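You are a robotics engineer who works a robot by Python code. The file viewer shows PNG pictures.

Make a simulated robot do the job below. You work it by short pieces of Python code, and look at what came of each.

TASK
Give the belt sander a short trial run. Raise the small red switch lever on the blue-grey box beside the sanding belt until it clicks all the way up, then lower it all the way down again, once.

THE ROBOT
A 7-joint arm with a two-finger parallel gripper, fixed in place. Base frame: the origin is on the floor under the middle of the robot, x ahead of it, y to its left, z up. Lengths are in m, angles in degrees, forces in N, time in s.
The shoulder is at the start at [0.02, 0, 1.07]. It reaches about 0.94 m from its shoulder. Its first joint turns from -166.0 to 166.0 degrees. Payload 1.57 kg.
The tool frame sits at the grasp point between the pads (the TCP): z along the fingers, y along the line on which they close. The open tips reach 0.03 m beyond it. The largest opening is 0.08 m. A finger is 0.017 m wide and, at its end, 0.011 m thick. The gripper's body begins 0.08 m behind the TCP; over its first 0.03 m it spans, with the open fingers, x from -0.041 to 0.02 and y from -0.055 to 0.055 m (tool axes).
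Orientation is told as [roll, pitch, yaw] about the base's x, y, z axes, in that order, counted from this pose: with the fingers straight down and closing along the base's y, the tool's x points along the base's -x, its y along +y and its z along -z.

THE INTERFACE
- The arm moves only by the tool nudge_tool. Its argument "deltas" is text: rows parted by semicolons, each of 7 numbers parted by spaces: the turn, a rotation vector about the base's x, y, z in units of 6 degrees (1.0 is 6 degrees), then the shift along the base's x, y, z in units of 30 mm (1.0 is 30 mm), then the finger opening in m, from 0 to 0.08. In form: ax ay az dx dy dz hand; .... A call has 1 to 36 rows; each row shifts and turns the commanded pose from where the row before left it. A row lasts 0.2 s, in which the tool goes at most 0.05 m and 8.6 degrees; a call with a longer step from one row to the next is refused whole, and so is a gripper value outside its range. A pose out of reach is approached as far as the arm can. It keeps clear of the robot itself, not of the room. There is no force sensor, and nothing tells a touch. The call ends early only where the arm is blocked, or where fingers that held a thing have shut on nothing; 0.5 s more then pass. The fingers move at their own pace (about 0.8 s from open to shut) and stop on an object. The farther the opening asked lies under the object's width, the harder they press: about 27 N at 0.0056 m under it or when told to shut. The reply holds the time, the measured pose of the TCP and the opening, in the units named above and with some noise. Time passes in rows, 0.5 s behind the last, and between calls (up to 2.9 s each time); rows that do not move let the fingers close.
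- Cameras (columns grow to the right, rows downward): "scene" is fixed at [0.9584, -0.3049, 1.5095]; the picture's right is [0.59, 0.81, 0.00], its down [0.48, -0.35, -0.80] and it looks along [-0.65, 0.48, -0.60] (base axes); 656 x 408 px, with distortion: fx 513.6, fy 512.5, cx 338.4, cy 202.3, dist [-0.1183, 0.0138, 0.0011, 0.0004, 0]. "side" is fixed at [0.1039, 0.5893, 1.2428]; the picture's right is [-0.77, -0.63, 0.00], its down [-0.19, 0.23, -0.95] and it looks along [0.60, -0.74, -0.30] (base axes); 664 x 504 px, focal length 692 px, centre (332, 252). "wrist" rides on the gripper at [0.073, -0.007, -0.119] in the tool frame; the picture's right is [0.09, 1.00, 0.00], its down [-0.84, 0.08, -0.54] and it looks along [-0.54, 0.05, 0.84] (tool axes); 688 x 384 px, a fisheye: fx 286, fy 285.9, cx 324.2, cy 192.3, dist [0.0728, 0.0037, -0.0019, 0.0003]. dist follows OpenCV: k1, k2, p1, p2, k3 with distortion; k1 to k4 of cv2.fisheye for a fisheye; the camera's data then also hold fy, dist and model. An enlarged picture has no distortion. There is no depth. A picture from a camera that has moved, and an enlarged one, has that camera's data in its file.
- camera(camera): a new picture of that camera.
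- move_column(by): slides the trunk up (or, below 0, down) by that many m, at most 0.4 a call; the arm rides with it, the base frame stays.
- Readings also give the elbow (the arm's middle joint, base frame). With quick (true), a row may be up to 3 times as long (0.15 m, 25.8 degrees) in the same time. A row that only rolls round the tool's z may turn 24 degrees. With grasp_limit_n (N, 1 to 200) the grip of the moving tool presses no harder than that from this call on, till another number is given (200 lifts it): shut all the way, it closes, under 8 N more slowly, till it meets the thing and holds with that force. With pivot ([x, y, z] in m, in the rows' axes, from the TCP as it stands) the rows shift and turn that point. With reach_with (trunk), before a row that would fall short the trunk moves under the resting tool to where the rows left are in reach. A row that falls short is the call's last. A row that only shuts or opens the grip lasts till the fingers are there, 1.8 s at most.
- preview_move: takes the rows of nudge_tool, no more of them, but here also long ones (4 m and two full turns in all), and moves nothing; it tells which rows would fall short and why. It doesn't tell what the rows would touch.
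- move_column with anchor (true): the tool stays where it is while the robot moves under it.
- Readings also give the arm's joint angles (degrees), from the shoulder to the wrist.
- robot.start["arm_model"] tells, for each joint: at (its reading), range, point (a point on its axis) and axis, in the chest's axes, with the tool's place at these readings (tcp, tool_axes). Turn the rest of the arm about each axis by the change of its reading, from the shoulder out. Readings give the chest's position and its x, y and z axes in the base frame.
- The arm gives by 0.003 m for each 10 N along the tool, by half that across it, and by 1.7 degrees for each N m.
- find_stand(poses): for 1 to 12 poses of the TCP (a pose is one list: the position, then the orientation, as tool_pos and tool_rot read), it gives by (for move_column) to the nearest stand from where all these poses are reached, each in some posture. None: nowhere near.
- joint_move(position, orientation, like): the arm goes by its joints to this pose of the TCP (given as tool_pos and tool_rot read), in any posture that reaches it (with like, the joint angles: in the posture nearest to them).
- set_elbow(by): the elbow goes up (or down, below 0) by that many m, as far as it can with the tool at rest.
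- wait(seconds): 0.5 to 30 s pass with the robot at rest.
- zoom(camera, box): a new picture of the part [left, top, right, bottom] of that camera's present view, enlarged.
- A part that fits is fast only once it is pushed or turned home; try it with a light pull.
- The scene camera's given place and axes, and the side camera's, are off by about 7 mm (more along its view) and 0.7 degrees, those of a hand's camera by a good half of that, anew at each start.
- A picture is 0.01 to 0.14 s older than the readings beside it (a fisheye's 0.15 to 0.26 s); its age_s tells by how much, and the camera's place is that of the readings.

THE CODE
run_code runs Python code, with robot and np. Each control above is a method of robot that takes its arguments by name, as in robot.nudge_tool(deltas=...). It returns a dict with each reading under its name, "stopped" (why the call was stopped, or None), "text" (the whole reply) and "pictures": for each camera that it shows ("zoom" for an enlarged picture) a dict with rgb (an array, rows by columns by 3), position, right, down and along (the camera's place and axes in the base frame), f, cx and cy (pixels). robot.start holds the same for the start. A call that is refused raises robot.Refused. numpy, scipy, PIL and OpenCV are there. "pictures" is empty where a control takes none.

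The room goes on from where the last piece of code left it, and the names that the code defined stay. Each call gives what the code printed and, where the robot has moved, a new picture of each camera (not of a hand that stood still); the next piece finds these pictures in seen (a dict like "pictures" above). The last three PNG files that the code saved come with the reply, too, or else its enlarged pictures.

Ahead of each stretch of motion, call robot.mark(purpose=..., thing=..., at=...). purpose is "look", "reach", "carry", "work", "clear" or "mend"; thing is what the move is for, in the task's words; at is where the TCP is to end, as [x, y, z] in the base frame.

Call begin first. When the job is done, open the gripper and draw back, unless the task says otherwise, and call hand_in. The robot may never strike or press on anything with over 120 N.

Request:
begin()

```text
The code runs in /workdir/runs/start0.
time: 0.0
tool_pos: [0.424, -0.1746, 1.1705]
tool_rot: [0.0, 0.1, -0.1]
grip_width: 0.08
joint angles: [40.3, 9.0, 19.2, 91.5, -3.0, 80.0, -20.7]
elbow: [0.0957, -0.0485, 1.4188]
trunk travel left (down, up): [-0.085, 0.03]
chest position: [0.0007, -0.0005, 1.0704]
chest axes: [[1.0, 0.0, 0.0], [0.0, 1.0, 0.0], [0.0, 0.0, 1.0]]
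at 0 s; pictures: scene, wrist, side
```

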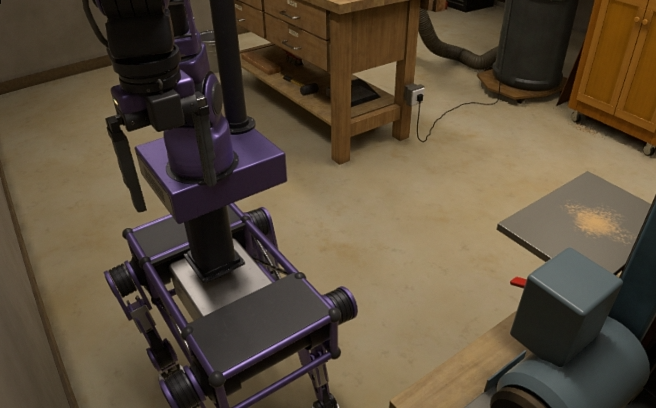

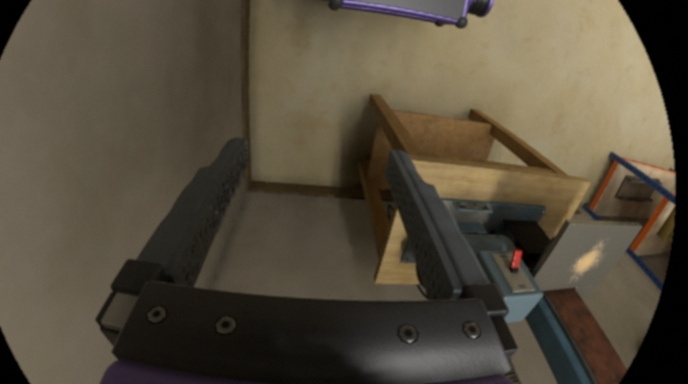

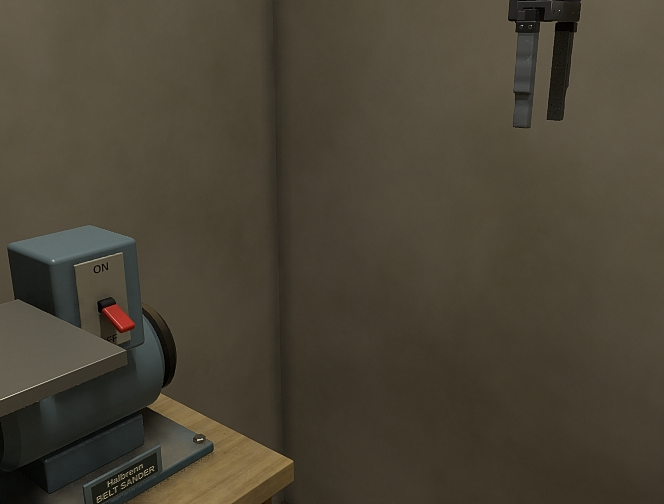

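```python
import pprint, cv2
from PIL import Image
print(robot.start.keys())
pprint.pprint(robot.start["arm_model"])
for k,v in robot.start["pictures"].items():
    print(k,{a:b for a,b in v.items() if a!='rgb'})
z1=robot.zoom(camera="side", box=[60,255,170,365])
z2=robot.zoom(camera="scene", box=[490,235,630,375])
z3=robot.zoom(camera="wrist", box=[465,225,565,325])
for z in (z1,z2,z3):
    p=z['pictures']['zoom']; print(p['rgb'].shape,{a:b for a,b in p.items() if a!='rgb'})
```

```text
dict_keys(['stopped', 'text', 'time', 'tool_pos', 'tool_rot', 'grip_width', 'joint angles', 'elbow', 'trunk travel left (down, up)', 'chest position', 'chest axes', 'pictures', 'arm_model'])
{'at': [40.26, 9.03, 19.23, 91.47, -3.01, 79.98, -20.67],
 'axis': [[0.0, 0.0, -1.0],
          [0.6463, 0.7631, 0.0],
          [0.1198, -0.1015, 0.9876],
          [0.362, 0.9307, 0.0517],
          [0.9211, -0.3486, -0.1735],
          [0.354, 0.9352, -0.0001],
          [0.0005, -0.0002, -1.0]],
 'point': [[0.02, 0.0, -0.15],
           [0.02, 0.0, 0.0],
           [0.0329, -0.011, 0.1067],
           [0.0964, -0.0492, 0.3502],
           [0.2047, -0.0922, 0.3662],
           [0.4239, -0.1752, 0.3249],
           [0.424, -0.1752, 0.2549]],
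 'range': [[-164.0, 164.0],
           [-84.0, 118.0],
           [-147.0, 147.0],
           [2.0, 147.0],
           [-164.0, 164.0],
           [-115.0, 115.0],
           [-172.0, 172.0]],
 'slides': [False, False, False, False, False, False, False],
 'tcp': [0.4241, -0.1752, 0.0999],
 'tool_axes': [[-1.0, 0.0011, -0.0005],
               [0.0011, 1.0, -0.0002],
               [0.0005, -0.0002, -1.0]]}
scene {'position': array([ 0.9584, -0.3049,  1.5095]), 'right': array([0.5932, 0.8051, 0.    ]), 'down': array([ 0.481 , -0.3544, -0.8019]), 'along': array([-0.6456,  0.4757, -0.5975]), 'f': 513.6, 'cx': 338.4, 'cy': 202.3, 'fy': 512.5, 'dist': array([-0.1183,  0.0138,  0.0011,  0.0004,  0.    ]), 'model': 'radial', 'age_s': 0.068}
wrist {'position': array([ 0.35  , -0.1802,  1.2902]), 'right': array([-9.030e-02,  9.959e-01, -1.000e-04]), 'down': array([0.837 , 0.076 , 0.5419]), 'along': array([ 0.5397,  0.0488, -0.8404]), 'f': 286.0, 'cx': 324.2, 'cy': 192.3, 'fy': 285.9, 'dist': array([ 0.0728,  0.0037, -0.0019,  0.0003]), 'model': 'fisheye', 'age_s': 0.256}
side {'position': array([0.1039, 0.5893, 1.2428]), 'right': array([-0.7737, -0.6336,  0.    ]), 'down': array([-0.1886,  0.2302, -0.9547]), 'along': array([ 0.6049, -0.7386, -0.2976]), 'f': 692.4, 'cx': 332.0, 'cy': 252.0, 'age_s': 0.08}
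(504, 664, 3) {'position': array([0.1039, 0.5893, 1.2428]), 'right': array([-0.7737, -0.6336,  0.    ]), 'down': array([-0.1886,  0.2302, -0.9547]), 'along': array([ 0.6049, -0.7386, -0.2976]), 'f': 3172.3, 'cx': 1326.3, 'cy': -13.7, 'age_s': 0.08}
(412, 656, 3) {'position': array([ 0.9584, -0.3049,  1.5095]), 'right': array([0.5932, 0.8051, 0.    ]), 'down': array([ 0.481 , -0.3544, -0.8019]), 'along': array([-0.6456,  0.4757, -0.5975]), 'f': 1415.3, 'cx': -307.4, 'cy': -91.2, 'age_s': 0.068}
(688, 688, 3) {'position': array([ 0.35  , -0.1802,  1.2902]), 'right': array([-9.030e-02,  9.959e-01, -1.000e-04]), 'down': array([0.837 , 0.076 , 0.5419]), 'along': array([ 0.5397,  0.0488, -0.8404]), 'f': 1167.5, 'cx': -616.2, 'cy': -87.0, 'age_s': 0.256}
at 0 s; pictures: 002_zoom.png, 003_zoom.png, 004_zoom.png
```

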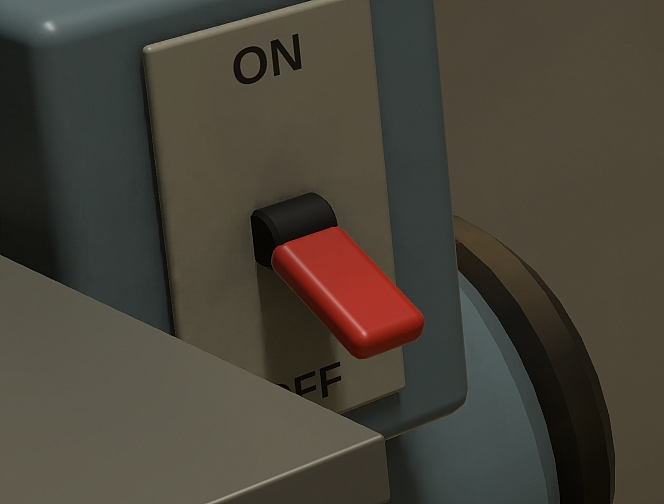

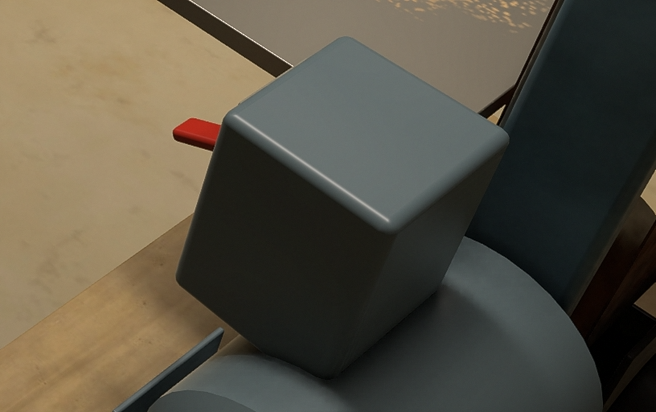

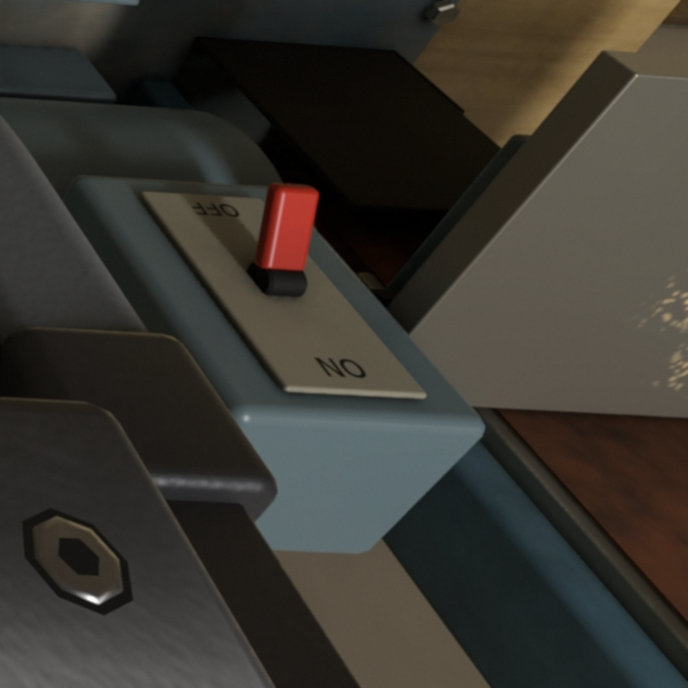

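```python
np.set_printoptions(precision=4,suppress=True)
Z1,Z2,Z3=[z['pictures']['zoom'] for z in (z1,z2,z3)]
def ray(p,u,v):
    m=p.get('model')
    K=np.array([[p['f'],0,p['cx']],[0,p.get('fy',p['f']),p['cy']],[0,0,1.]])
    if m=='fisheye':
        x,y=cv2.fisheye.undistortPoints(np.array([[[u,v]]],float),K,np.array(p['dist'],float))[0,0]
    elif m=='radial':
        x,y=cv2.undistortPoints(np.array([[[u,v]]],float),K,np.array(p['dist'],float))[0,0]
    else:
        x=(u-p['cx'])/p['f'];y=(v-p['cy'])/p['f']
    d=x*np.array(p['right'])+y*np.array(p['down'])+np.array(p['along'])
    return np.array(p['position']),d/np.linalg.norm(d)
def proj(p,X):
    X=np.atleast_2d(X)-p['position']
    c=np.stack([X@p['right'],X@p['down'],X@p['along']],1)
    K=np.array([[p['f'],0,p['cx']],[0,p.get('fy',p['f']),p['cy']],[0,0,1.]])
    m=p.get('model')
    if m=='fisheye':
        return cv2.fisheye.projectPoints(c[None],np.zeros(3),np.zeros(3),K,np.array(p['dist'],float))[0][0]
    if m=='radial':
        return cv2.projectPoints(c,np.zeros(3),np.zeros(3),K,np.array(p['dist'],float))[0][:,0]
    return np.stack([p['cx']+p['f']*c[:,0]/c[:,2],p['cy']+p['f']*c[:,1]/c[:,2]],1)
def tri(*obs):
    A=np.zeros((3,3));b=np.zeros(3);R=[ray(*o) for o in obs]
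    for o,d in R:
        M=np.eye(3)-np.outer(d,d);A+=M;b+=M@o
    X=np.linalg.solve(A,b)
    return X,np.array([np.linalg.norm(np.cross(X-o,d)) for o,d in R])
print('tip',tri((Z1,390,336),(Z2,182,130),(Z3,294,187)))
print('tip s+sc',tri((Z1,390,336),(Z2,182,130)))
print('tip s+w',tri((Z1,390,336),(Z3,294,187)))
print('root top',tri((Z1,307,236),(Z3,281,269)))
print('plate TL(+y)',tri((Z1,146,47),(Z3,426,394)))
print('plate BR(-y)',tri((Z1,405,388),(Z3,143,192)))
print('table corner',tri((Z1,384,436),(Z3,637,75)))
S=robot.start['pictures']
print('table corner',tri((Z1,384,436),(Z3,637,75),(S['scene'],497,224)))
print('box top front +y',tri((Z1,48,28),(Z2,346,38),(Z3,480,428)))
print('box top front -y',tri((S['side'],134,240),(Z2,228,118),(Z3,243,415)))
print('box top back -y',tri((S['side'],91,226),(Z2,387,225)))
print('box top back +y',tri((S['side'],9,246),(Z2,506,135),(Z3,368,550)))
```

```text
tip (array([0.6738, 0.2239, 0.9556]), array([0.0059, 0.0076, 0.0086]))
tip s+sc (array([0.679 , 0.2214, 0.9604]), array([0.0042, 0.0042]))
tip s+w (array([0.6683, 0.2204, 0.9569]), array([0.0056, 0.0056]))
root top (array([0.6984, 0.22  , 0.9729]), array([0.0054, 0.0054]))
plate TL(+y) (array([0.7072, 0.2486, 1.0227]), array([0.0056, 0.0056]))
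plate BR(-y) (array([0.7072, 0.1929, 0.9241]), array([0.0049, 0.0049]))
table corner (array([0.5806, 0.2809, 0.9821]), array([0.0049, 0.0049]))
table corner (array([0.5854, 0.2847, 0.9808]), array([0.0056, 0.0078, 0.0076]))
box top front +y (array([0.7197, 0.2705, 1.0302]), array([0.0059, 0.0074, 0.0079]))
box top front -y (array([0.7195, 0.1771, 1.03  ]), array([0.006 , 0.0067, 0.0074]))
box top back -y (array([0.8065, 0.1729, 1.0365]), array([0.0036, 0.0036]))
box top back +y (array([0.8033, 0.2721, 1.0302]), array([0.0056, 0.0064, 0.0073]))
at 0 s; pictures: none, as the robot has not moved
```

```python
f1=robot.zoom(camera="side", box=[480,10,610,140])['pictures']['zoom']
f2=robot.zoom(camera="scene", box=[85,95,245,225])['pictures']['zoom']
f3=robot.zoom(camera="wrist", box=[200,100,460,260])['pictures']['zoom']
for p in (f1,f2,f3):
    print(p['rgb'].shape,p['f'],p['cx'],p['cy'])
    T=np.array([0.424,-0.175,1.1703])
    print(proj(p,[T+[sx*0.0085,sy*0.04,-0.03] for sy in(-1,1) for sx in (-1,1)]))
```

```text
(504, 664, 3) 2684.2 -493.8 938.2
[[392.6929 455.9933]
 [338.7399 451.5633]
 [281.7112 483.7662]
 [225.0801 478.6199]]
(412, 656, 3) 1566.0 871.8 340.6
[[234.8734 348.4216]
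 [249.4729 369.8039]
 [426.7725 279.8592]
 [443.7911 298.7978]]
(688, 688, 3) 695.0 326.8 377.8
[[150.2201 251.3109]
 [153.4974 316.7699]
 [493.0361 280.1701]
 [478.0275 342.6164]]
at 0 s; pictures: 005_zoom.png, 006_zoom.png, 007_zoom.png
```

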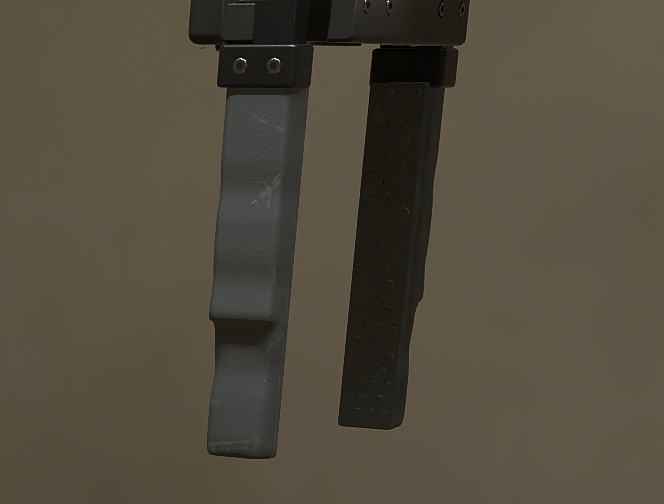

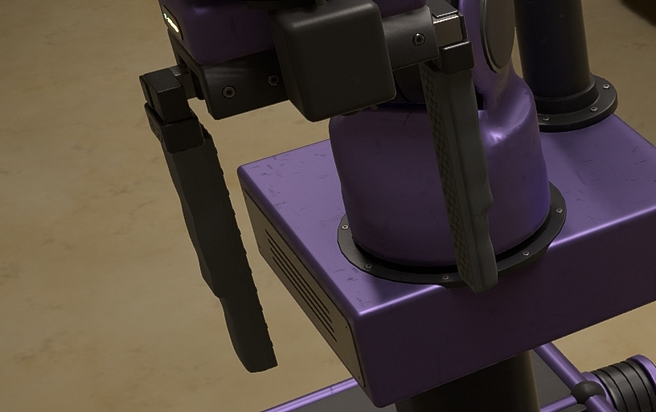

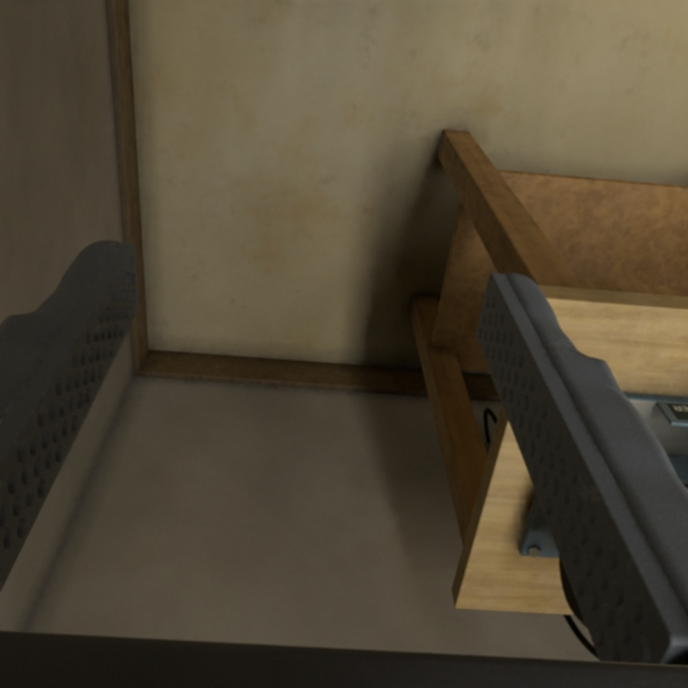

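```python
from scipy.optimize import least_squares
from scipy.spatial.transform import Rotation as Rot
R0=np.diag([-1.,1,-1])
def Rtool(rpy): return Rot.from_euler('xyz',rpy,degrees=True).as_matrix()@R0
def corr(p,c):
    q=dict(p);B=np.stack([p['right'],p['down'],p['along']],1)
    q['position']=p['position']+B@c[:3]
    B2=B@Rot.from_rotvec(c[3:]).as_matrix()
    q['right'],q['down'],q['along']=B2.T
    return q
T0=np.array([0.4243,-0.1752,1.1703])
known=[('side',f1,T0+[-.0085,-.04,-.03],(392,429)),('side',f1,T0+[.0085,-.04,-.03],(338,425)),
('side',f1,T0+[-.0085,.04,-.03],(277,456)),
('scene',f2,T0+[.0085,-.04,-.03],(277,366)),('scene',f2,T0+[.0085,.04,-.03],(474,293)),('scene',f2,T0+[-.0085,.04,-.03],(458,275)),
('wrist',f3,T0+[-.0085,.04,-.03],(491,273)),('wrist',f3,T0+[.0085,.04,-.03],(477,335)),
('wrist',f3,T0+[-.0085,-.04,-.03],(136,247)),('wrist',f3,T0+[.0085,-.04,-.03],(139,310))]
pts={'tip':[('side',Z1,(390,336)),('scene',Z2,(182,130)),('wrist',Z3,(294,187))],
'root':[('side',Z1,(307,236)),('wrist',Z3,(281,269))],
'plTL':[('side',Z1,(146,47)),('wrist',Z3,(426,394))],
'plBR':[('side',Z1,(405,388)),('wrist',Z3,(143,192))],
'table':[('side',Z1,(384,436)),('wrist',Z3,(637,75)),('scene',S['scene'],(497,224))],
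'b1':[('side',Z1,(48,28)),('scene',Z2,(346,40)),('wrist',Z3,(478,428))],
'b2':[('side',S['side'],(134,240)),('scene',Z2,(230,118)),('wrist',Z3,(243,415))],
'b4':[('side',S['side'],(10,246)),('scene',Z2,(504,135)),('wrist',Z3,(368,548))]}
cams=['side','scene','wrist']
def ba():
    names=list(pts)
    x0=np.concatenate([np.zeros(18)]+[tri(*[(p,*uv) for c,p,uv in pts[n]])[0] for n in names])
    def res(x):
        C={c:x[6*i:6*i+6] for i,c in enumerate(cams)};r=[]
        for c in cams:
            s=0.6 if c=='wrist' else 1
            r+=list(C[c][:3]/(s*np.array([.004,.004,.007])))+list(C[c][3:]/(s*np.radians(.45)))
        def add(c,p,X,uv,sg):
            d=np.linalg.norm(X-p['position'])
            r.extend((proj(corr(p,C[c]),X)[0]-uv)/p['f']*d/sg)
        for c,p,X,uv in known: add(c,p,X,uv,.001)
        for i,n in enumerate(names):
            for c,p,uv in pts[n]: add(c,p,x[18+3*i:21+3*i],uv,.002 if n[0]=='b' else .001)
        return np.array(r)
    o=least_squares(res,x0)
    sd=np.sqrt(np.diag(np.linalg.inv(o.jac.T@o.jac)))
    C={c:o.x[6*i:6*i+6] for i,c in enumerate(cams)}
    P={n:o.x[18+3*i:21+3*i] for i,n in enumerate(names)}
    print('cost',o.cost)
    for c in cams: print(c,C[c][:3],np.degrees(C[c][3:]))
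    for i,n in enumerate(names): print(n,P[n],sd[18+3*i:21+3*i])
    return C,P
C,P=ba()
zz=robot.zoom(camera="side", box=[75,275,155,345])['pictures']['zoom']
print(zz['f'],zz['cx'],zz['cy'])
```

```text
cost 8.96782367991229
side [0.0028 0.0031 0.0026] [-0.3905 -0.0407 -0.2749]
scene [-0.0056  0.001   0.0025] [-0.0955 -0.5821 -0.0342]
wrist [0.0012 0.001  0.0043] [-0.11    0.0796  0.1591]
tip [0.669  0.2202 0.9519] [0.0022 0.0027 0.0024]
root [0.6992 0.2197 0.9678] [0.0024 0.0027 0.0025]
plTL [0.7081 0.2479 1.0175] [0.0025 0.0029 0.0023]
plBR [0.7078 0.193  0.919 ] [0.0025 0.0026 0.0027]
table [0.5811 0.2801 0.9777] [0.002  0.0029 0.0023]
b1 [0.715  0.2662 1.0257] [0.0026 0.0031 0.0025]
b2 [0.7148 0.174  1.0258] [0.0025 0.0026 0.0024]
b4 [0.7965 0.2686 1.0259] [0.003  0.0032 0.0027]
4985.0 1894.4 -165.6
at 0 s; pictures: 008_zoom.png
```

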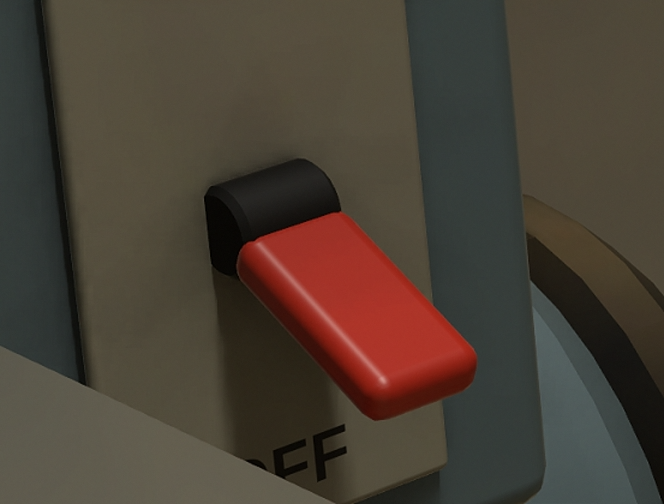

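```python
def onplane(p,uv,ax,val):
    o,d=ray(p,*uv);return o+d*(val-o[ax])/d[ax]
zc=corr(zz,C['side'])
for n,uv in dict(hubtopL=(205,194),hubbotL=(212,264),hubtopR=(292,160)).items(): print(n,onplane(zc,uv,0,0.708))
for n,uv in dict(hl_root=(256,246),hl_tip=(382,381)).items(): print(n,onplane(zc,uv,1,0.2275))
for n,uv in dict(low_root=(240,281),low_tip=(364,414)).items(): print(n,onplane(zc,uv,1,0.2285))
for n,uv in dict(up_root=(345,214),up_tip=(474,349)).items(): print(n,onplane(zc,uv,1,0.212))
Rg=np.array([[0,-1,0],[0,0,-1],[1,0,0.]]).T
print(Rot.from_matrix(Rg@R0.T).as_euler('xyz',degrees=True))
def rows_from(poses,p0,Ra):
    out=[];p=np.array(p0);R=Ra
    for q,Q,g in poses:
        rv=Rot.from_matrix(Q@R.T).as_rotvec(degrees=True)/6;d=(np.array(q)-p)/0.03
        out.append(' '.join('%.5f'%a for a in [*rv,*d,g]));p=np.array(q);R=Q
    return '; '.join(out)
p0=np.array([0.4243,-0.175,1.1703]);Ra=Rtool([0,0,-0.06])
p3=np.array([0.615,0.2203,0.958])
p1=p0+np.array([0.03,0.15,-0.05]);p2=p3+np.array([-0.12,0,0.0])
rv=Rot.from_matrix(Rg@Ra.T).as_rotvec()
N=26
sm=lambda t:(lambda u:u*u*(3-2*u))(np.clip(t,0,1))
poses=[]
for i in range(1,N+1):
    s=sm(i/N);a=sm(i/(N-3))
    q=(1-s)**3*p0+3*(1-s)**2*s*p1+3*(1-s)*s*s*p2+s**3*p3
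    poses.append((q,Rot.from_rotvec(rv*a).as_matrix()@Ra,0.08 if i<8 else 0.036))
rows=rows_from(poses,p0,Ra);print(rows.replace('; ','\n'))
print(robot.preview_move(deltas=rows)['text'])
```

```text
hubtopL [0.708  0.2277 0.9731]
hubbotL [0.708  0.2278 0.9624]
hubtopR [0.708  0.2134 0.974 ]
hl_root [0.6965 0.2275 0.9681]
hl_tip [0.6682 0.2275 0.9554]
low_root [0.7    0.2285 0.9621]
low_tip [0.6718 0.2285 0.9497]
up_root [0.698  0.212  0.9678]
up_tip [0.6688 0.212  0.9549]
[-90.   0.  90.]
-0.06363 -0.06356 0.06363 0.01299 0.06504 -0.02183 0.08000
-0.18328 -0.18309 0.18328 0.03785 0.19023 -0.06552 0.08000
-0.29154 -0.29124 0.29154 0.06134 0.31015 -0.11180 0.08000
-0.38841 -0.38800 0.38841 0.08393 0.42620 -0.16270 0.08000
-0.47387 -0.47338 0.47387 0.10614 0.53812 -0.21854 0.08000
-0.54795 -0.54737 0.54795 0.12851 0.64415 -0.27814 0.08000
-0.61062 -0.60998 0.61062 0.15157 0.74140 -0.33911 0.08000
-0.66190 -0.66121 0.66190 0.17581 0.82625 -0.39822 0.03600
-0.70179 -0.70106 0.70179 0.20156 0.89480 -0.45182 0.03600
-0.73028 -0.72952 0.73028 0.22898 0.94340 -0.49627 0.03600
-0.74737 -0.74659 0.74737 0.25796 0.96904 -0.52829 0.03600
-0.75307 -0.75228 0.75307 0.28808 0.96974 -0.54532 0.03600
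-0.74737 -0.74659 0.74737 0.31861 0.94482 -0.54576 0.03600
-0.73028 -0.72952 0.73028 0.34845 0.89509 -0.52919 0.03600
-0.70179 -0.70106 0.70179 0.37619 0.82290 -0.49637 0.03600
-0.66190 -0.66121 0.66190 0.40013 0.73209 -0.44931 0.03600
-0.61062 -0.60998 0.61062 0.41838 0.62773 -0.39105 0.03600
-0.54795 -0.54737 0.54795 0.42890 0.51590 -0.32552 0.03600
-0.47387 -0.47338 0.47387 0.42964 0.40319 -0.25720 0.03600
-0.38841 -0.38800 0.38841 0.41869 0.29620 -0.19071 0.03600
-0.29154 -0.29124 0.29154 0.39439 0.20102 -0.13043 0.03600
-0.18328 -0.18309 0.18328 0.35549 0.12254 -0.08002 0.03600
-0.06363 -0.06356 0.06363 0.30131 0.06390 -0.04193 0.03600
0.00000 0.00000 0.00000 0.23190 0.02587 -0.01704 0.03600
0.00000 0.00000 0.00000 0.14811 0.00645 -0.00426 0.03600
0.00000 0.00000 0.00000 0.05174 0.00046 -0.00030 0.03600
every row is in reach
at 0 s; pictures: scene, wrist, side
```

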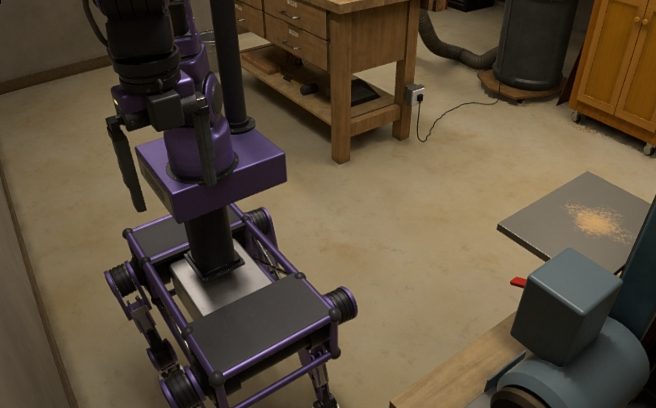

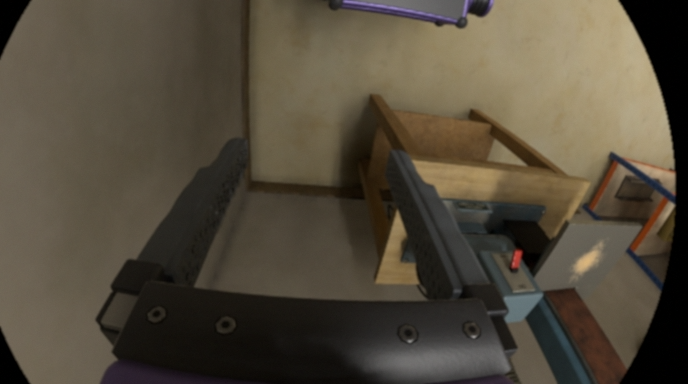

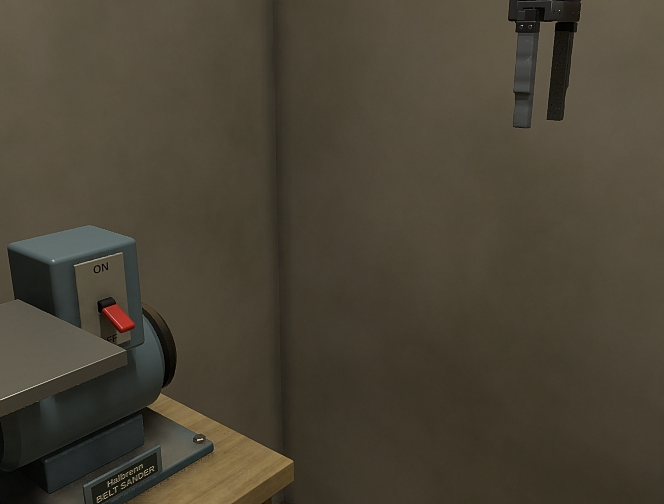

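```python
ext=[([0.652,0.2203,0.958],Rg,.036),([0.652,0.2203,0.995],Rg,.036),([0.652,0.2203,0.94],Rg,.036),([0.56,0.2203,0.955],Rg,.036)]
print(robot.preview_move(deltas=rows_from(poses+ext,p0,Ra))['text'])
AM=robot.start['arm_model'];ch=np.array(robot.start['chest position'])
def fk(q):
    R=np.eye(3);t=np.zeros(3);ax=[];pt=[]
    for i in range(7):
        a=np.array(AM['axis'][i]);p=np.array(AM['point'][i])
        ax.append(R@a);pt.append(R@p+t)
        Ri=Rot.from_rotvec(a*np.radians(q[i]-AM['at'][i])).as_matrix()
        t=t+R@(p-Ri@p);R=R@Ri
    x=R@np.array(AM['tcp'])+t
    J=np.array([np.r_[np.cross(a,x-p),a] for a,p in zip(ax,pt)]).T
    return x+ch,R@np.array(AM['tool_axes']).T,J,np.array(pt)+ch
def sim(poses):
    q=np.array(AM['at'])
    for X,Q,g in poses:
        for k in range(40):
            x,R,J,pt=fk(q)
            e=np.r_[np.array(X)-x,Rot.from_matrix(Q@R.T).as_rotvec()]
            q=q+np.degrees(0.3*J.T@np.linalg.solve(J@J.T+1e-5*np.eye(6),e))
        print(np.round(q),np.round(pt[3],2),np.round(pt[5],2))
sim(poses+ext)
```

```text
every row is in reach
[ 40.   9.  19.  92.  -3.  79. -21.] [ 0.09 -0.05  1.42] [ 0.42 -0.17  1.39]
[ 40.   7.  20.  94.  -3.  77. -21.] [ 0.09 -0.04  1.42] [ 0.42 -0.16  1.39]
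[ 39.   6.  20.  96.  -4.  74. -21.] [ 0.08 -0.03  1.43] [ 0.41 -0.15  1.39]
[ 38.   4.  21. 100.  -5.  70. -21.] [ 0.07 -0.02  1.43] [ 0.41 -0.12  1.38]
[ 37.   1.  23. 104.  -6.  64. -20.] [ 0.06 -0.01  1.43] [ 0.4  -0.1   1.37]
[ 35.  -1.  24. 109.  -8.  58. -19.] [ 0.05 -0.    1.43] [ 0.39 -0.07  1.36]
[ 33.  -4.  26. 114. -12.  51. -16.] [0.04 0.01 1.43] [ 0.38 -0.04  1.34]
[ 32.  -5.  29. 118. -17.  44. -11.] [0.03 0.02 1.43] [ 0.36 -0.    1.32]
[ 30.  -6.  34. 123. -27.  38.  -2.] [0.03 0.02 1.43] [0.35 0.03 1.3 ]
[ 30.  -5.  40. 127. -42.  33.  13.] [0.03 0.02 1.43] [0.34 0.06 1.27]
[ 30.  -2.  47. 131. -64.  32.  34.] [0.04 0.02 1.43] [0.33 0.1  1.24]
[ 26.   4.  50. 133. -85.  39.  53.] [0.08 0.   1.43] [0.32 0.13 1.2 ]
[  20.   12.   51.  134. -100.   50.   64.] [ 0.12 -0.01  1.42] [0.31 0.15 1.17]
[  14.   20.   50.  135. -111.   60.   69.] [ 0.17 -0.01  1.4 ] [0.31 0.17 1.13]
[   9.   28.   47.  134. -120.   70.   71.] [ 0.21 -0.    1.38] [0.31 0.19 1.1 ]
[   4.   34.   44.  132. -128.   77.   71.] [0.25 0.01 1.35] [0.31 0.2  1.07]
[   0.   39.   40.  130. -134.   82.   70.] [0.27 0.02 1.33] [0.32 0.21 1.04]
[  -3.   43.   37.  128. -140.   85.   69.] [0.29 0.03 1.31] [0.32 0.22 1.01]
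[  -5.   46.   34.  125. -145.   87.   68.] [0.3  0.04 1.3 ] [0.34 0.22 0.99]
[  -6.   49.   32.  123. -150.   87.   67.] [0.31 0.05 1.28] [0.35 0.22 0.98]
[  -7.   50.   30.  120. -153.   87.   66.] [0.31 0.05 1.28] [0.36 0.22 0.97]
[  -7.   52.   29.  119. -155.   87.   65.] [0.32 0.06 1.27] [0.37 0.22 0.96]
[  -8.   52.   28.  117. -156.   86.   64.] [0.32 0.06 1.27] [0.38 0.22 0.96]
[  -8.   53.   28.  116. -157.   85.   64.] [0.32 0.06 1.26] [0.38 0.22 0.96]
[  -7.   53.   28.  115. -157.   85.   64.] [0.32 0.06 1.26] [0.39 0.22 0.96]
[  -7.   53.   28.  115. -157.   84.   64.] [0.32 0.06 1.26] [0.39 0.22 0.96]
[  -7.   55.   27.  108. -158.   79.   63.] [0.33 0.05 1.25] [0.43 0.22 0.96]
[  -6.   50.   28.  110. -156.   76.   61.] [0.31 0.05 1.28] [0.43 0.22 1.  ]
[  -7.   57.   26.  107. -159.   81.   63.] [0.34 0.06 1.24] [0.43 0.22 0.94]
[  -9.   52.   29.  123. -154.   92.   66.] [0.32 0.06 1.27] [0.34 0.22 0.96]
at 0 s; pictures: scene, wrist, side
```

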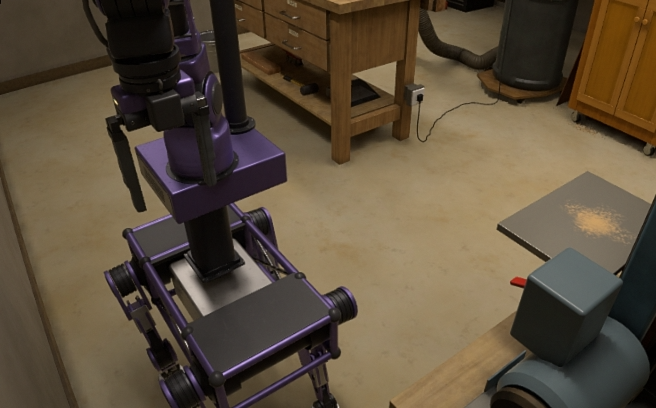

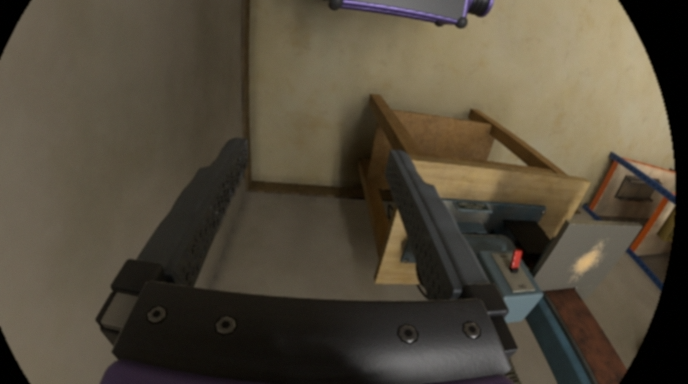

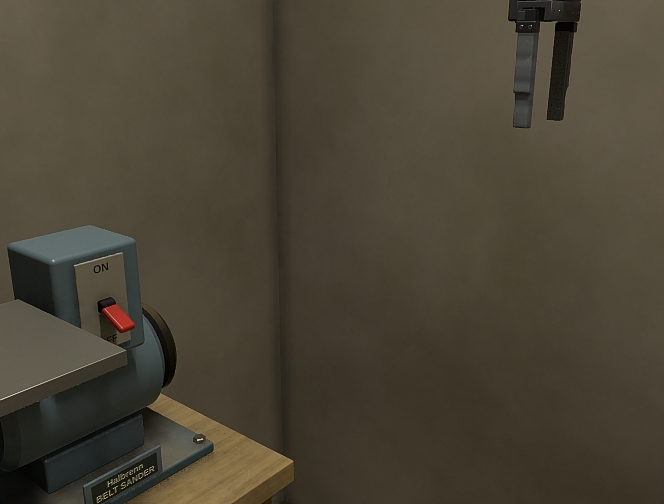

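```python
robot.mark(purpose="reach",thing="small red switch lever",at=[float(a) for a in p3])
r=robot.nudge_tool(deltas=rows);print(r['text'])
cur=p3.copy()
a1=robot.zoom(camera="side", box=[80,270,210,380])['pictures']['zoom']
a2=robot.zoom(camera="scene", box=[440,225,560,315])['pictures']['zoom']
a3=robot.zoom(camera="wrist", box=[240,70,380,210])['pictures']['zoom']
```

```text
time: 7.3
tool_pos: [0.6155, 0.2197, 0.9567]
tool_rot: [-90.0, -0.3, 90.0]
grip_width: 0.0356
joint angles: [-46.0, 50.2, -17.9, 114.6, -144.0, 68.7, 91.9]
elbow: [0.2359, 0.2106, 1.2709]
joints allow a turn about the tool's z of: [120.0, -350.0]
trunk travel left (down, up): [-0.085, 0.03]
chest position: [0.0003, 0.0002, 1.0688]
chest axes: [[1.0, 0.0, 0.0], [0.0, 1.0, 0.0], [0.0, 0.0, 1.0]]
at 7 s; pictures: scene, wrist, side, 014_zoom.png, 015_zoom.png, 016_zoom.png
```

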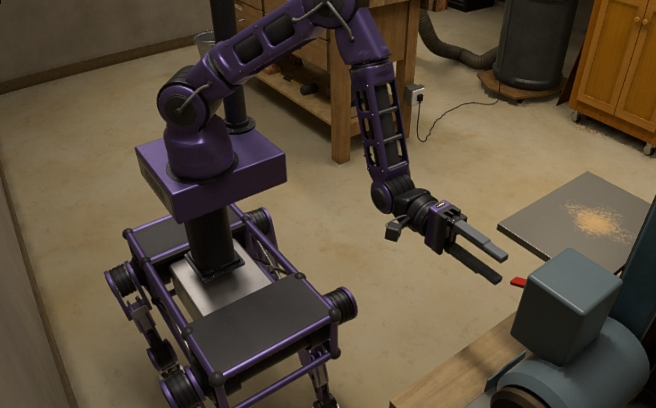

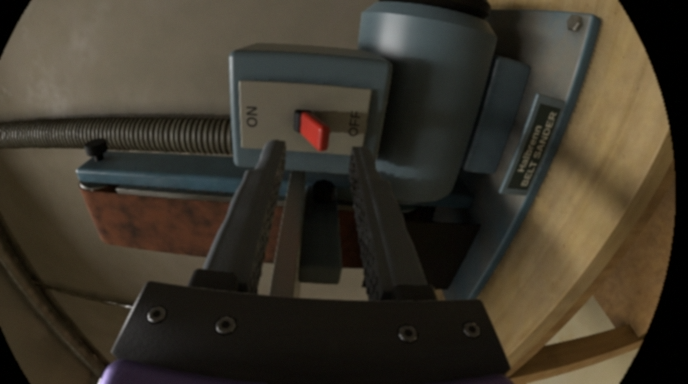

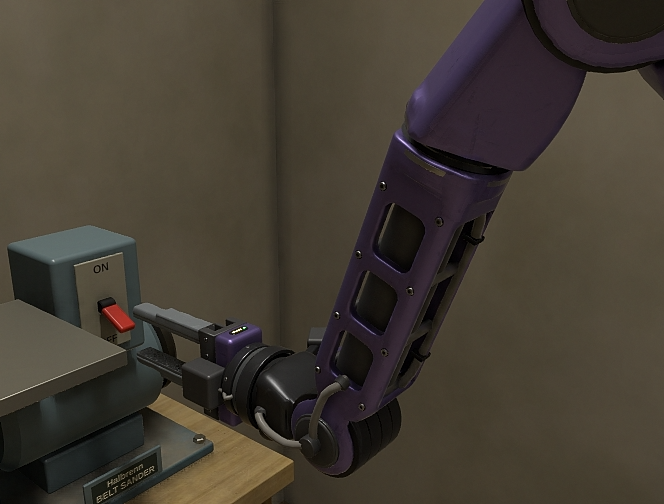

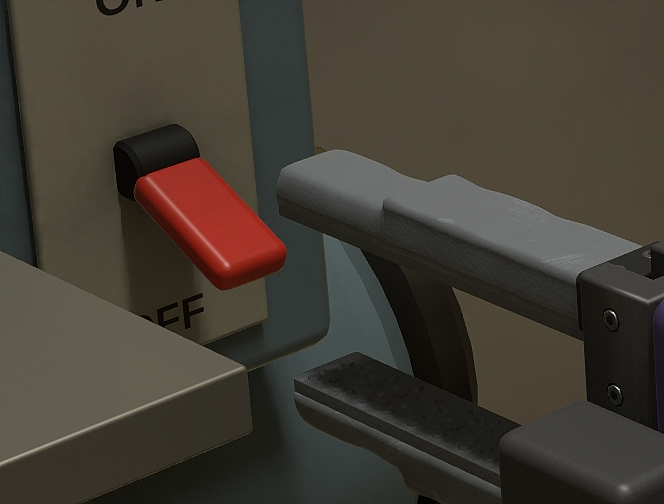

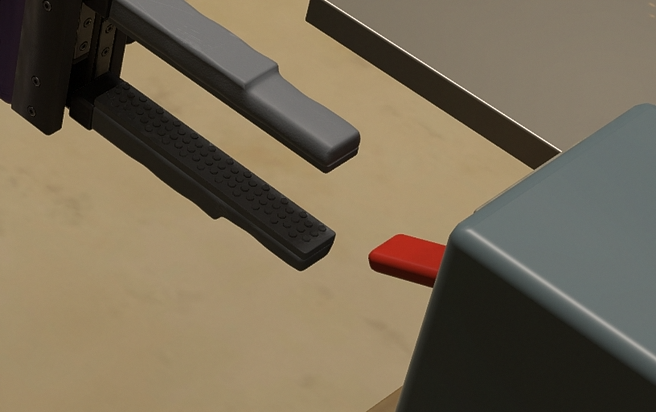

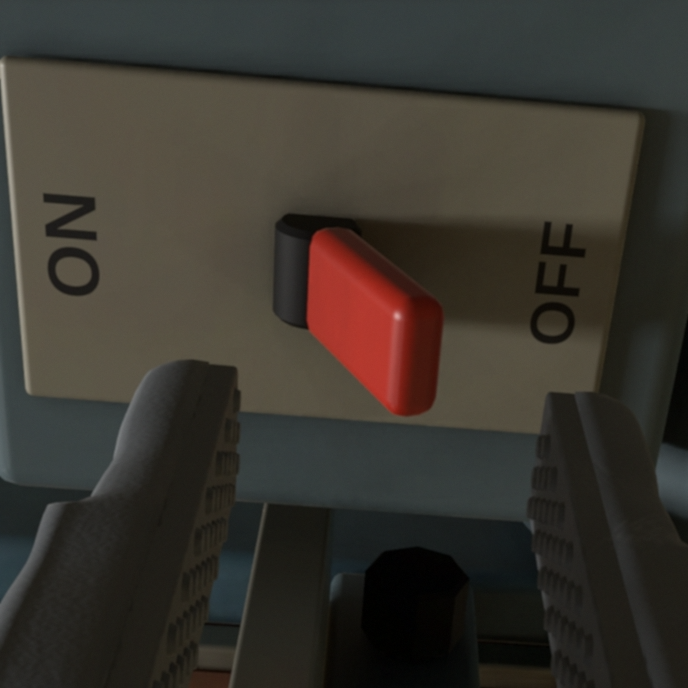

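```python
T1=np.array([0.6153,0.2200,0.9570])
known+=[('side',a1,T1+[.03,.0085,-.018],(294,378)),('side',a1,T1+[.03,-.0085,-.018],(357,352)),('side',a1,T1+[.03,.0085,.018],(279,215)),
('scene',a2,T1+[.03,.0085,-.018],(336,233)),('scene',a2,T1+[.03,-.0085,-.018],(305,255)),('scene',a2,T1+[.03,-.0085,.018],(327,173)),
('wrist',a3,T1+[.03,-.0085,.018],(238,367)),('wrist',a3,T1+[.03,-.0085,-.018],(546,392))]
pts['tip']+=[('side',a1,(254,269)),('scene',a2,(384,250)),('wrist',a3,(420,362))]
pts['plTL']+=[('wrist',a3,(27,394))]
pts['plBR']+=[('wrist',a3,(643,114)),('side',a1,(267,320))]
pts['root']+=[('wrist',a3,(309,280))]
pts['hl']=[('side',a1,(225,265)),('side',zz,(382,381))]
del pts['hl']
C,P=ba()
def lever(ang,piv,L=0.043,w=0.018,t=0.008):
    a=np.radians(ang);u=np.array([-np.cos(a),0,np.sin(a)]);n=np.array([np.sin(a),0,np.cos(a)])
    return np.array([piv+u*l+n*s*t/2+np.array([0,k*w/2,0]) for l in (0.008,L) for s in(-1,1) for k in (-1,1)])
def draw(p,c,V):
    im=p['rgb'].copy();uv=proj(corr(p,C[c]),V)
    for i in range(8):
        for b in (1,2,4):
            if not i&b: cv2.line(im,tuple(int(round(a)) for a in uv[i]),tuple(int(round(a)) for a in uv[i|b]),(0,255,0),1)
    return im
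piv=(P['plTL']+P['plBR'])/2;print(piv)
for n,p,c in (('o1',a1,'side'),('o2',a2,'scene'),('o3',a3,'wrist')):
    Image.fromarray(draw(p,c,lever(-23,piv))).save(n+'.png')
```

```text
cost 31.380988609252253
side [0.0021 0.0036 0.0051] [-0.2247 -0.007   0.0362]
scene [-0.0061  0.001   0.003 ] [-0.0618 -0.558  -0.1275]
wrist [0.003  0.0007 0.0038] [-0.233   0.0288  0.3591]
tip [0.669  0.2195 0.9549] [0.0006 0.0006 0.0005]
root [0.6987 0.219  0.9713] [0.001  0.0007 0.0007]
plTL [0.708  0.2469 1.0202] [0.001  0.0007 0.0006]
plBR [0.7076 0.1926 0.9224] [0.001  0.0006 0.0007]
table [0.5816 0.2794 0.9802] [0.0007 0.0008 0.0007]
b1 [0.715  0.2651 1.0283] [0.0013 0.0013 0.0011]
b2 [0.7147 0.1733 1.0282] [0.0013 0.0013 0.0012]
b4 [0.7963 0.2672 1.0288] [0.0013 0.0013 0.0012]
[0.7078 0.2198 0.9713]
at 7 s; pictures: o1.png, o2.png, o3.png
```

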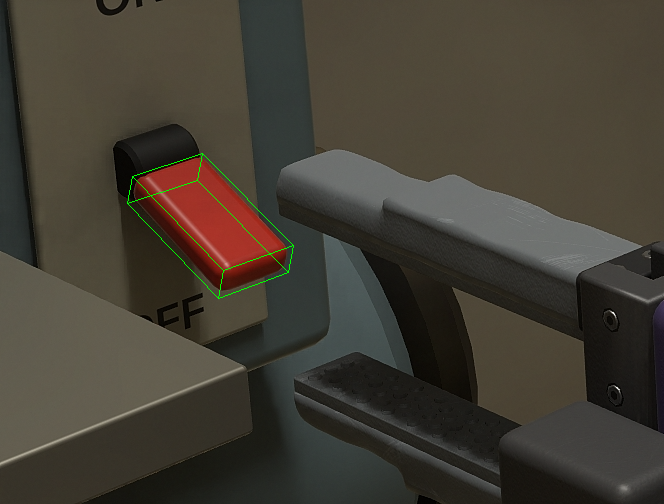

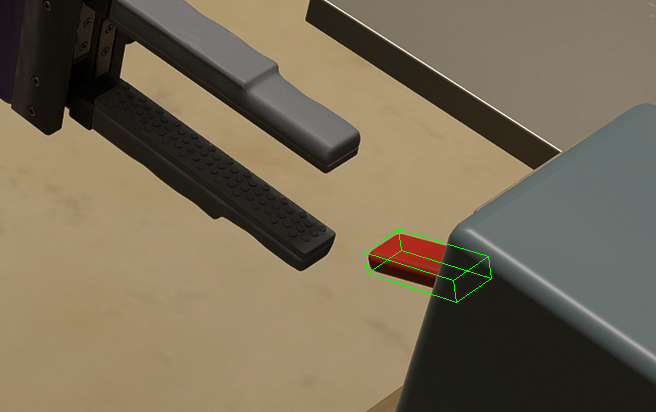

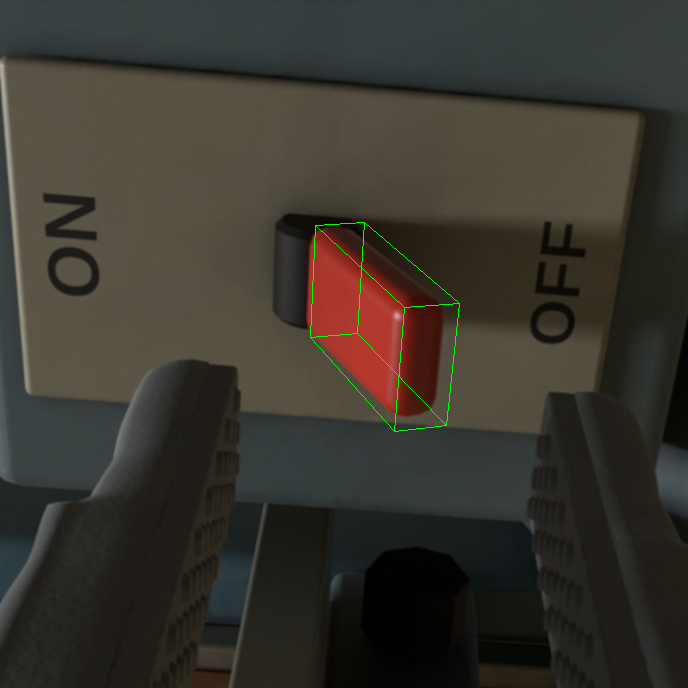

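```python
def go(xz,g=0.036,y=0.2201):
    global cur
    ps=[(np.array([x,y,z]),Rg,g) for x,z in xz]
    r=robot.nudge_tool(deltas=rows_from(ps,cur,Rg));cur=ps[-1][0];print(r['text']);return r
robot.mark(purpose="work",thing="small red switch lever: raise it until it clicks all the way up",at=[0.650,0.2201,0.998])
r=go([(.620,.958),(.630,.9585),(.640,.960),(.647,.963),(.650,.968),(.650,.973),(.650,.978),(.650,.983),(.650,.988),(.650,.9925),(.650,.996),(.650,.998)])
b1=robot.zoom(camera="side", box=[70,240,200,350])['pictures']['zoom']
b3=robot.zoom(camera="wrist", box=[270,70,410,210])['pictures']['zoom']
Image.fromarray(b1['rgb']).save('o1.png');Image.fromarray(b3['rgb']).save('o2.png')
Image.fromarray(draw(b3,'wrist',lever(22,piv,.042,.016,.007))).save('o3.png')
```

```text
time: 10.0
tool_pos: [0.6505, 0.2204, 0.9951]
tool_rot: [-89.6, -0.2, 90.1]
grip_width: 0.0369
joint angles: [-43.8, 46.7, -18.8, 110.0, -145.9, 61.6, 88.2]
elbow: [0.2323, 0.1907, 1.2913]
joints allow a turn about the tool's z of: [120.0, -340.0]
trunk travel left (down, up): [-0.085, 0.03]
chest position: [0.0006, 0.0003, 1.0687]
chest axes: [[1.0, 0.0, -0.0005], [0.0, 1.0, -0.0002], [0.0005, 0.0002, 1.0]]
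at 10 s; pictures: scene, wrist, side, o1.png, o2.png, o3.png
```

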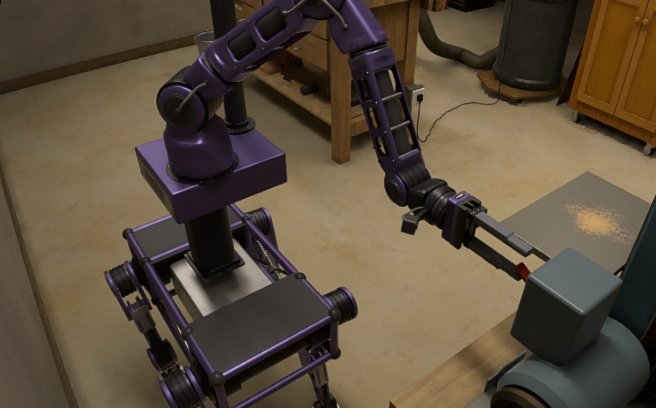

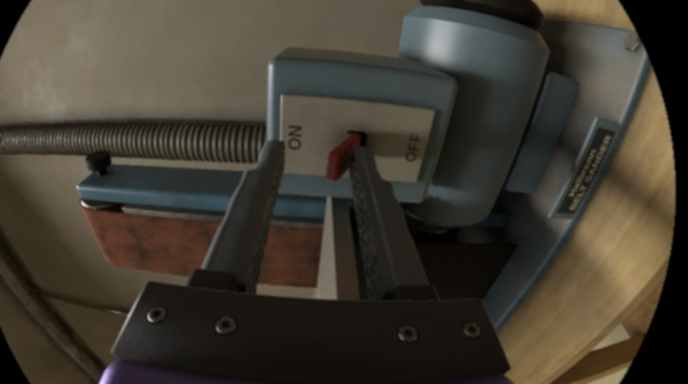

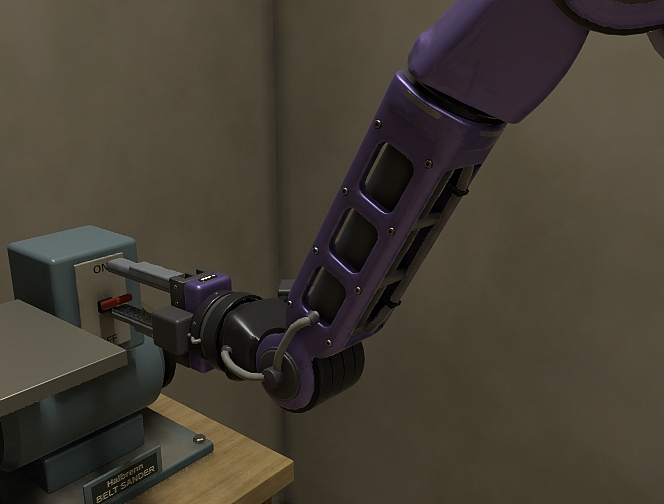

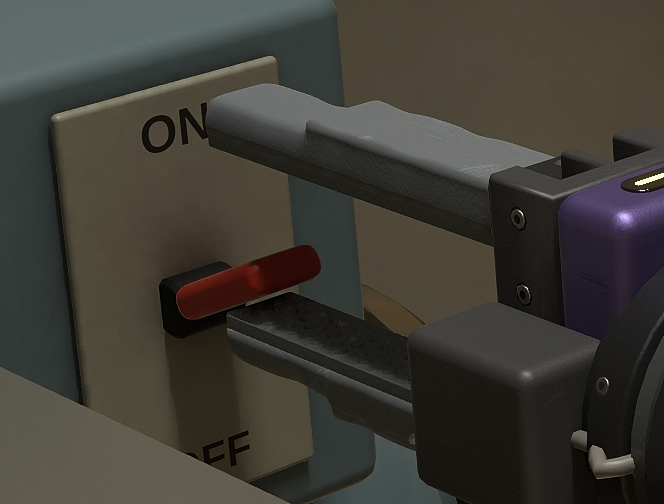

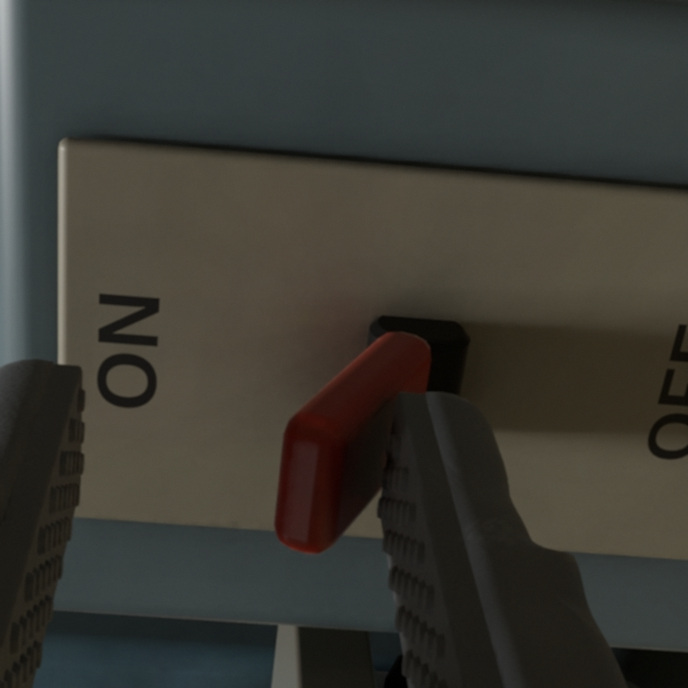

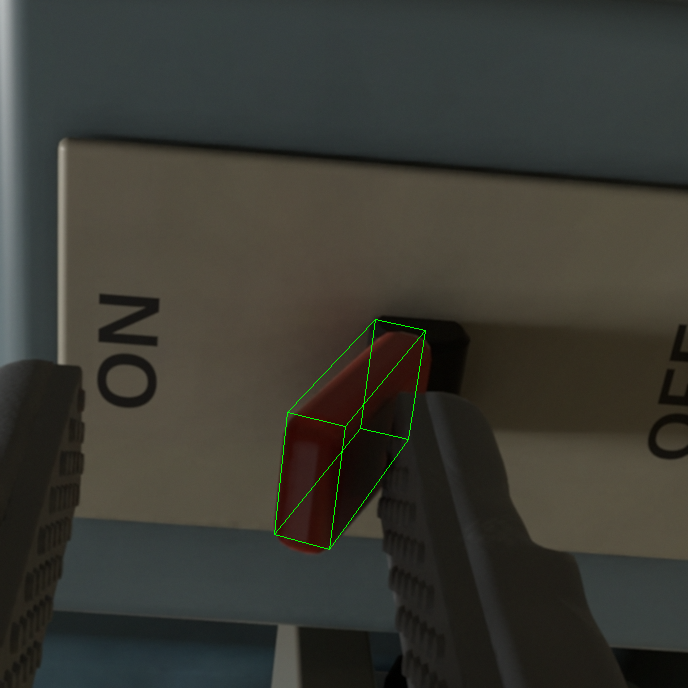

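```python
c1=robot.zoom(camera="side", box=[90,282,145,324])['pictures']['zoom']
c2=robot.zoom(camera="scene", box=[495,250,555,290])['pictures']['zoom']
c3=robot.zoom(camera="wrist", box=[320,125,380,185])['pictures']['zoom']
for n,p in (('o1',c1),('o2',c2),('o3',c3)):
    Image.fromarray((255*(p['rgb']/255.)**0.55).astype(np.uint8)).save(n+'.png')
print(onplane(corr(b1,C['side']),(285,270),1,0.2198), onplane(corr(a1,C['side']),(254,269),1,0.2198))
```

```text
[0.6695 0.2198 0.9867] [0.6689 0.2198 0.9548]
at 12 s; pictures: o1.png, o2.png, o3.png
```

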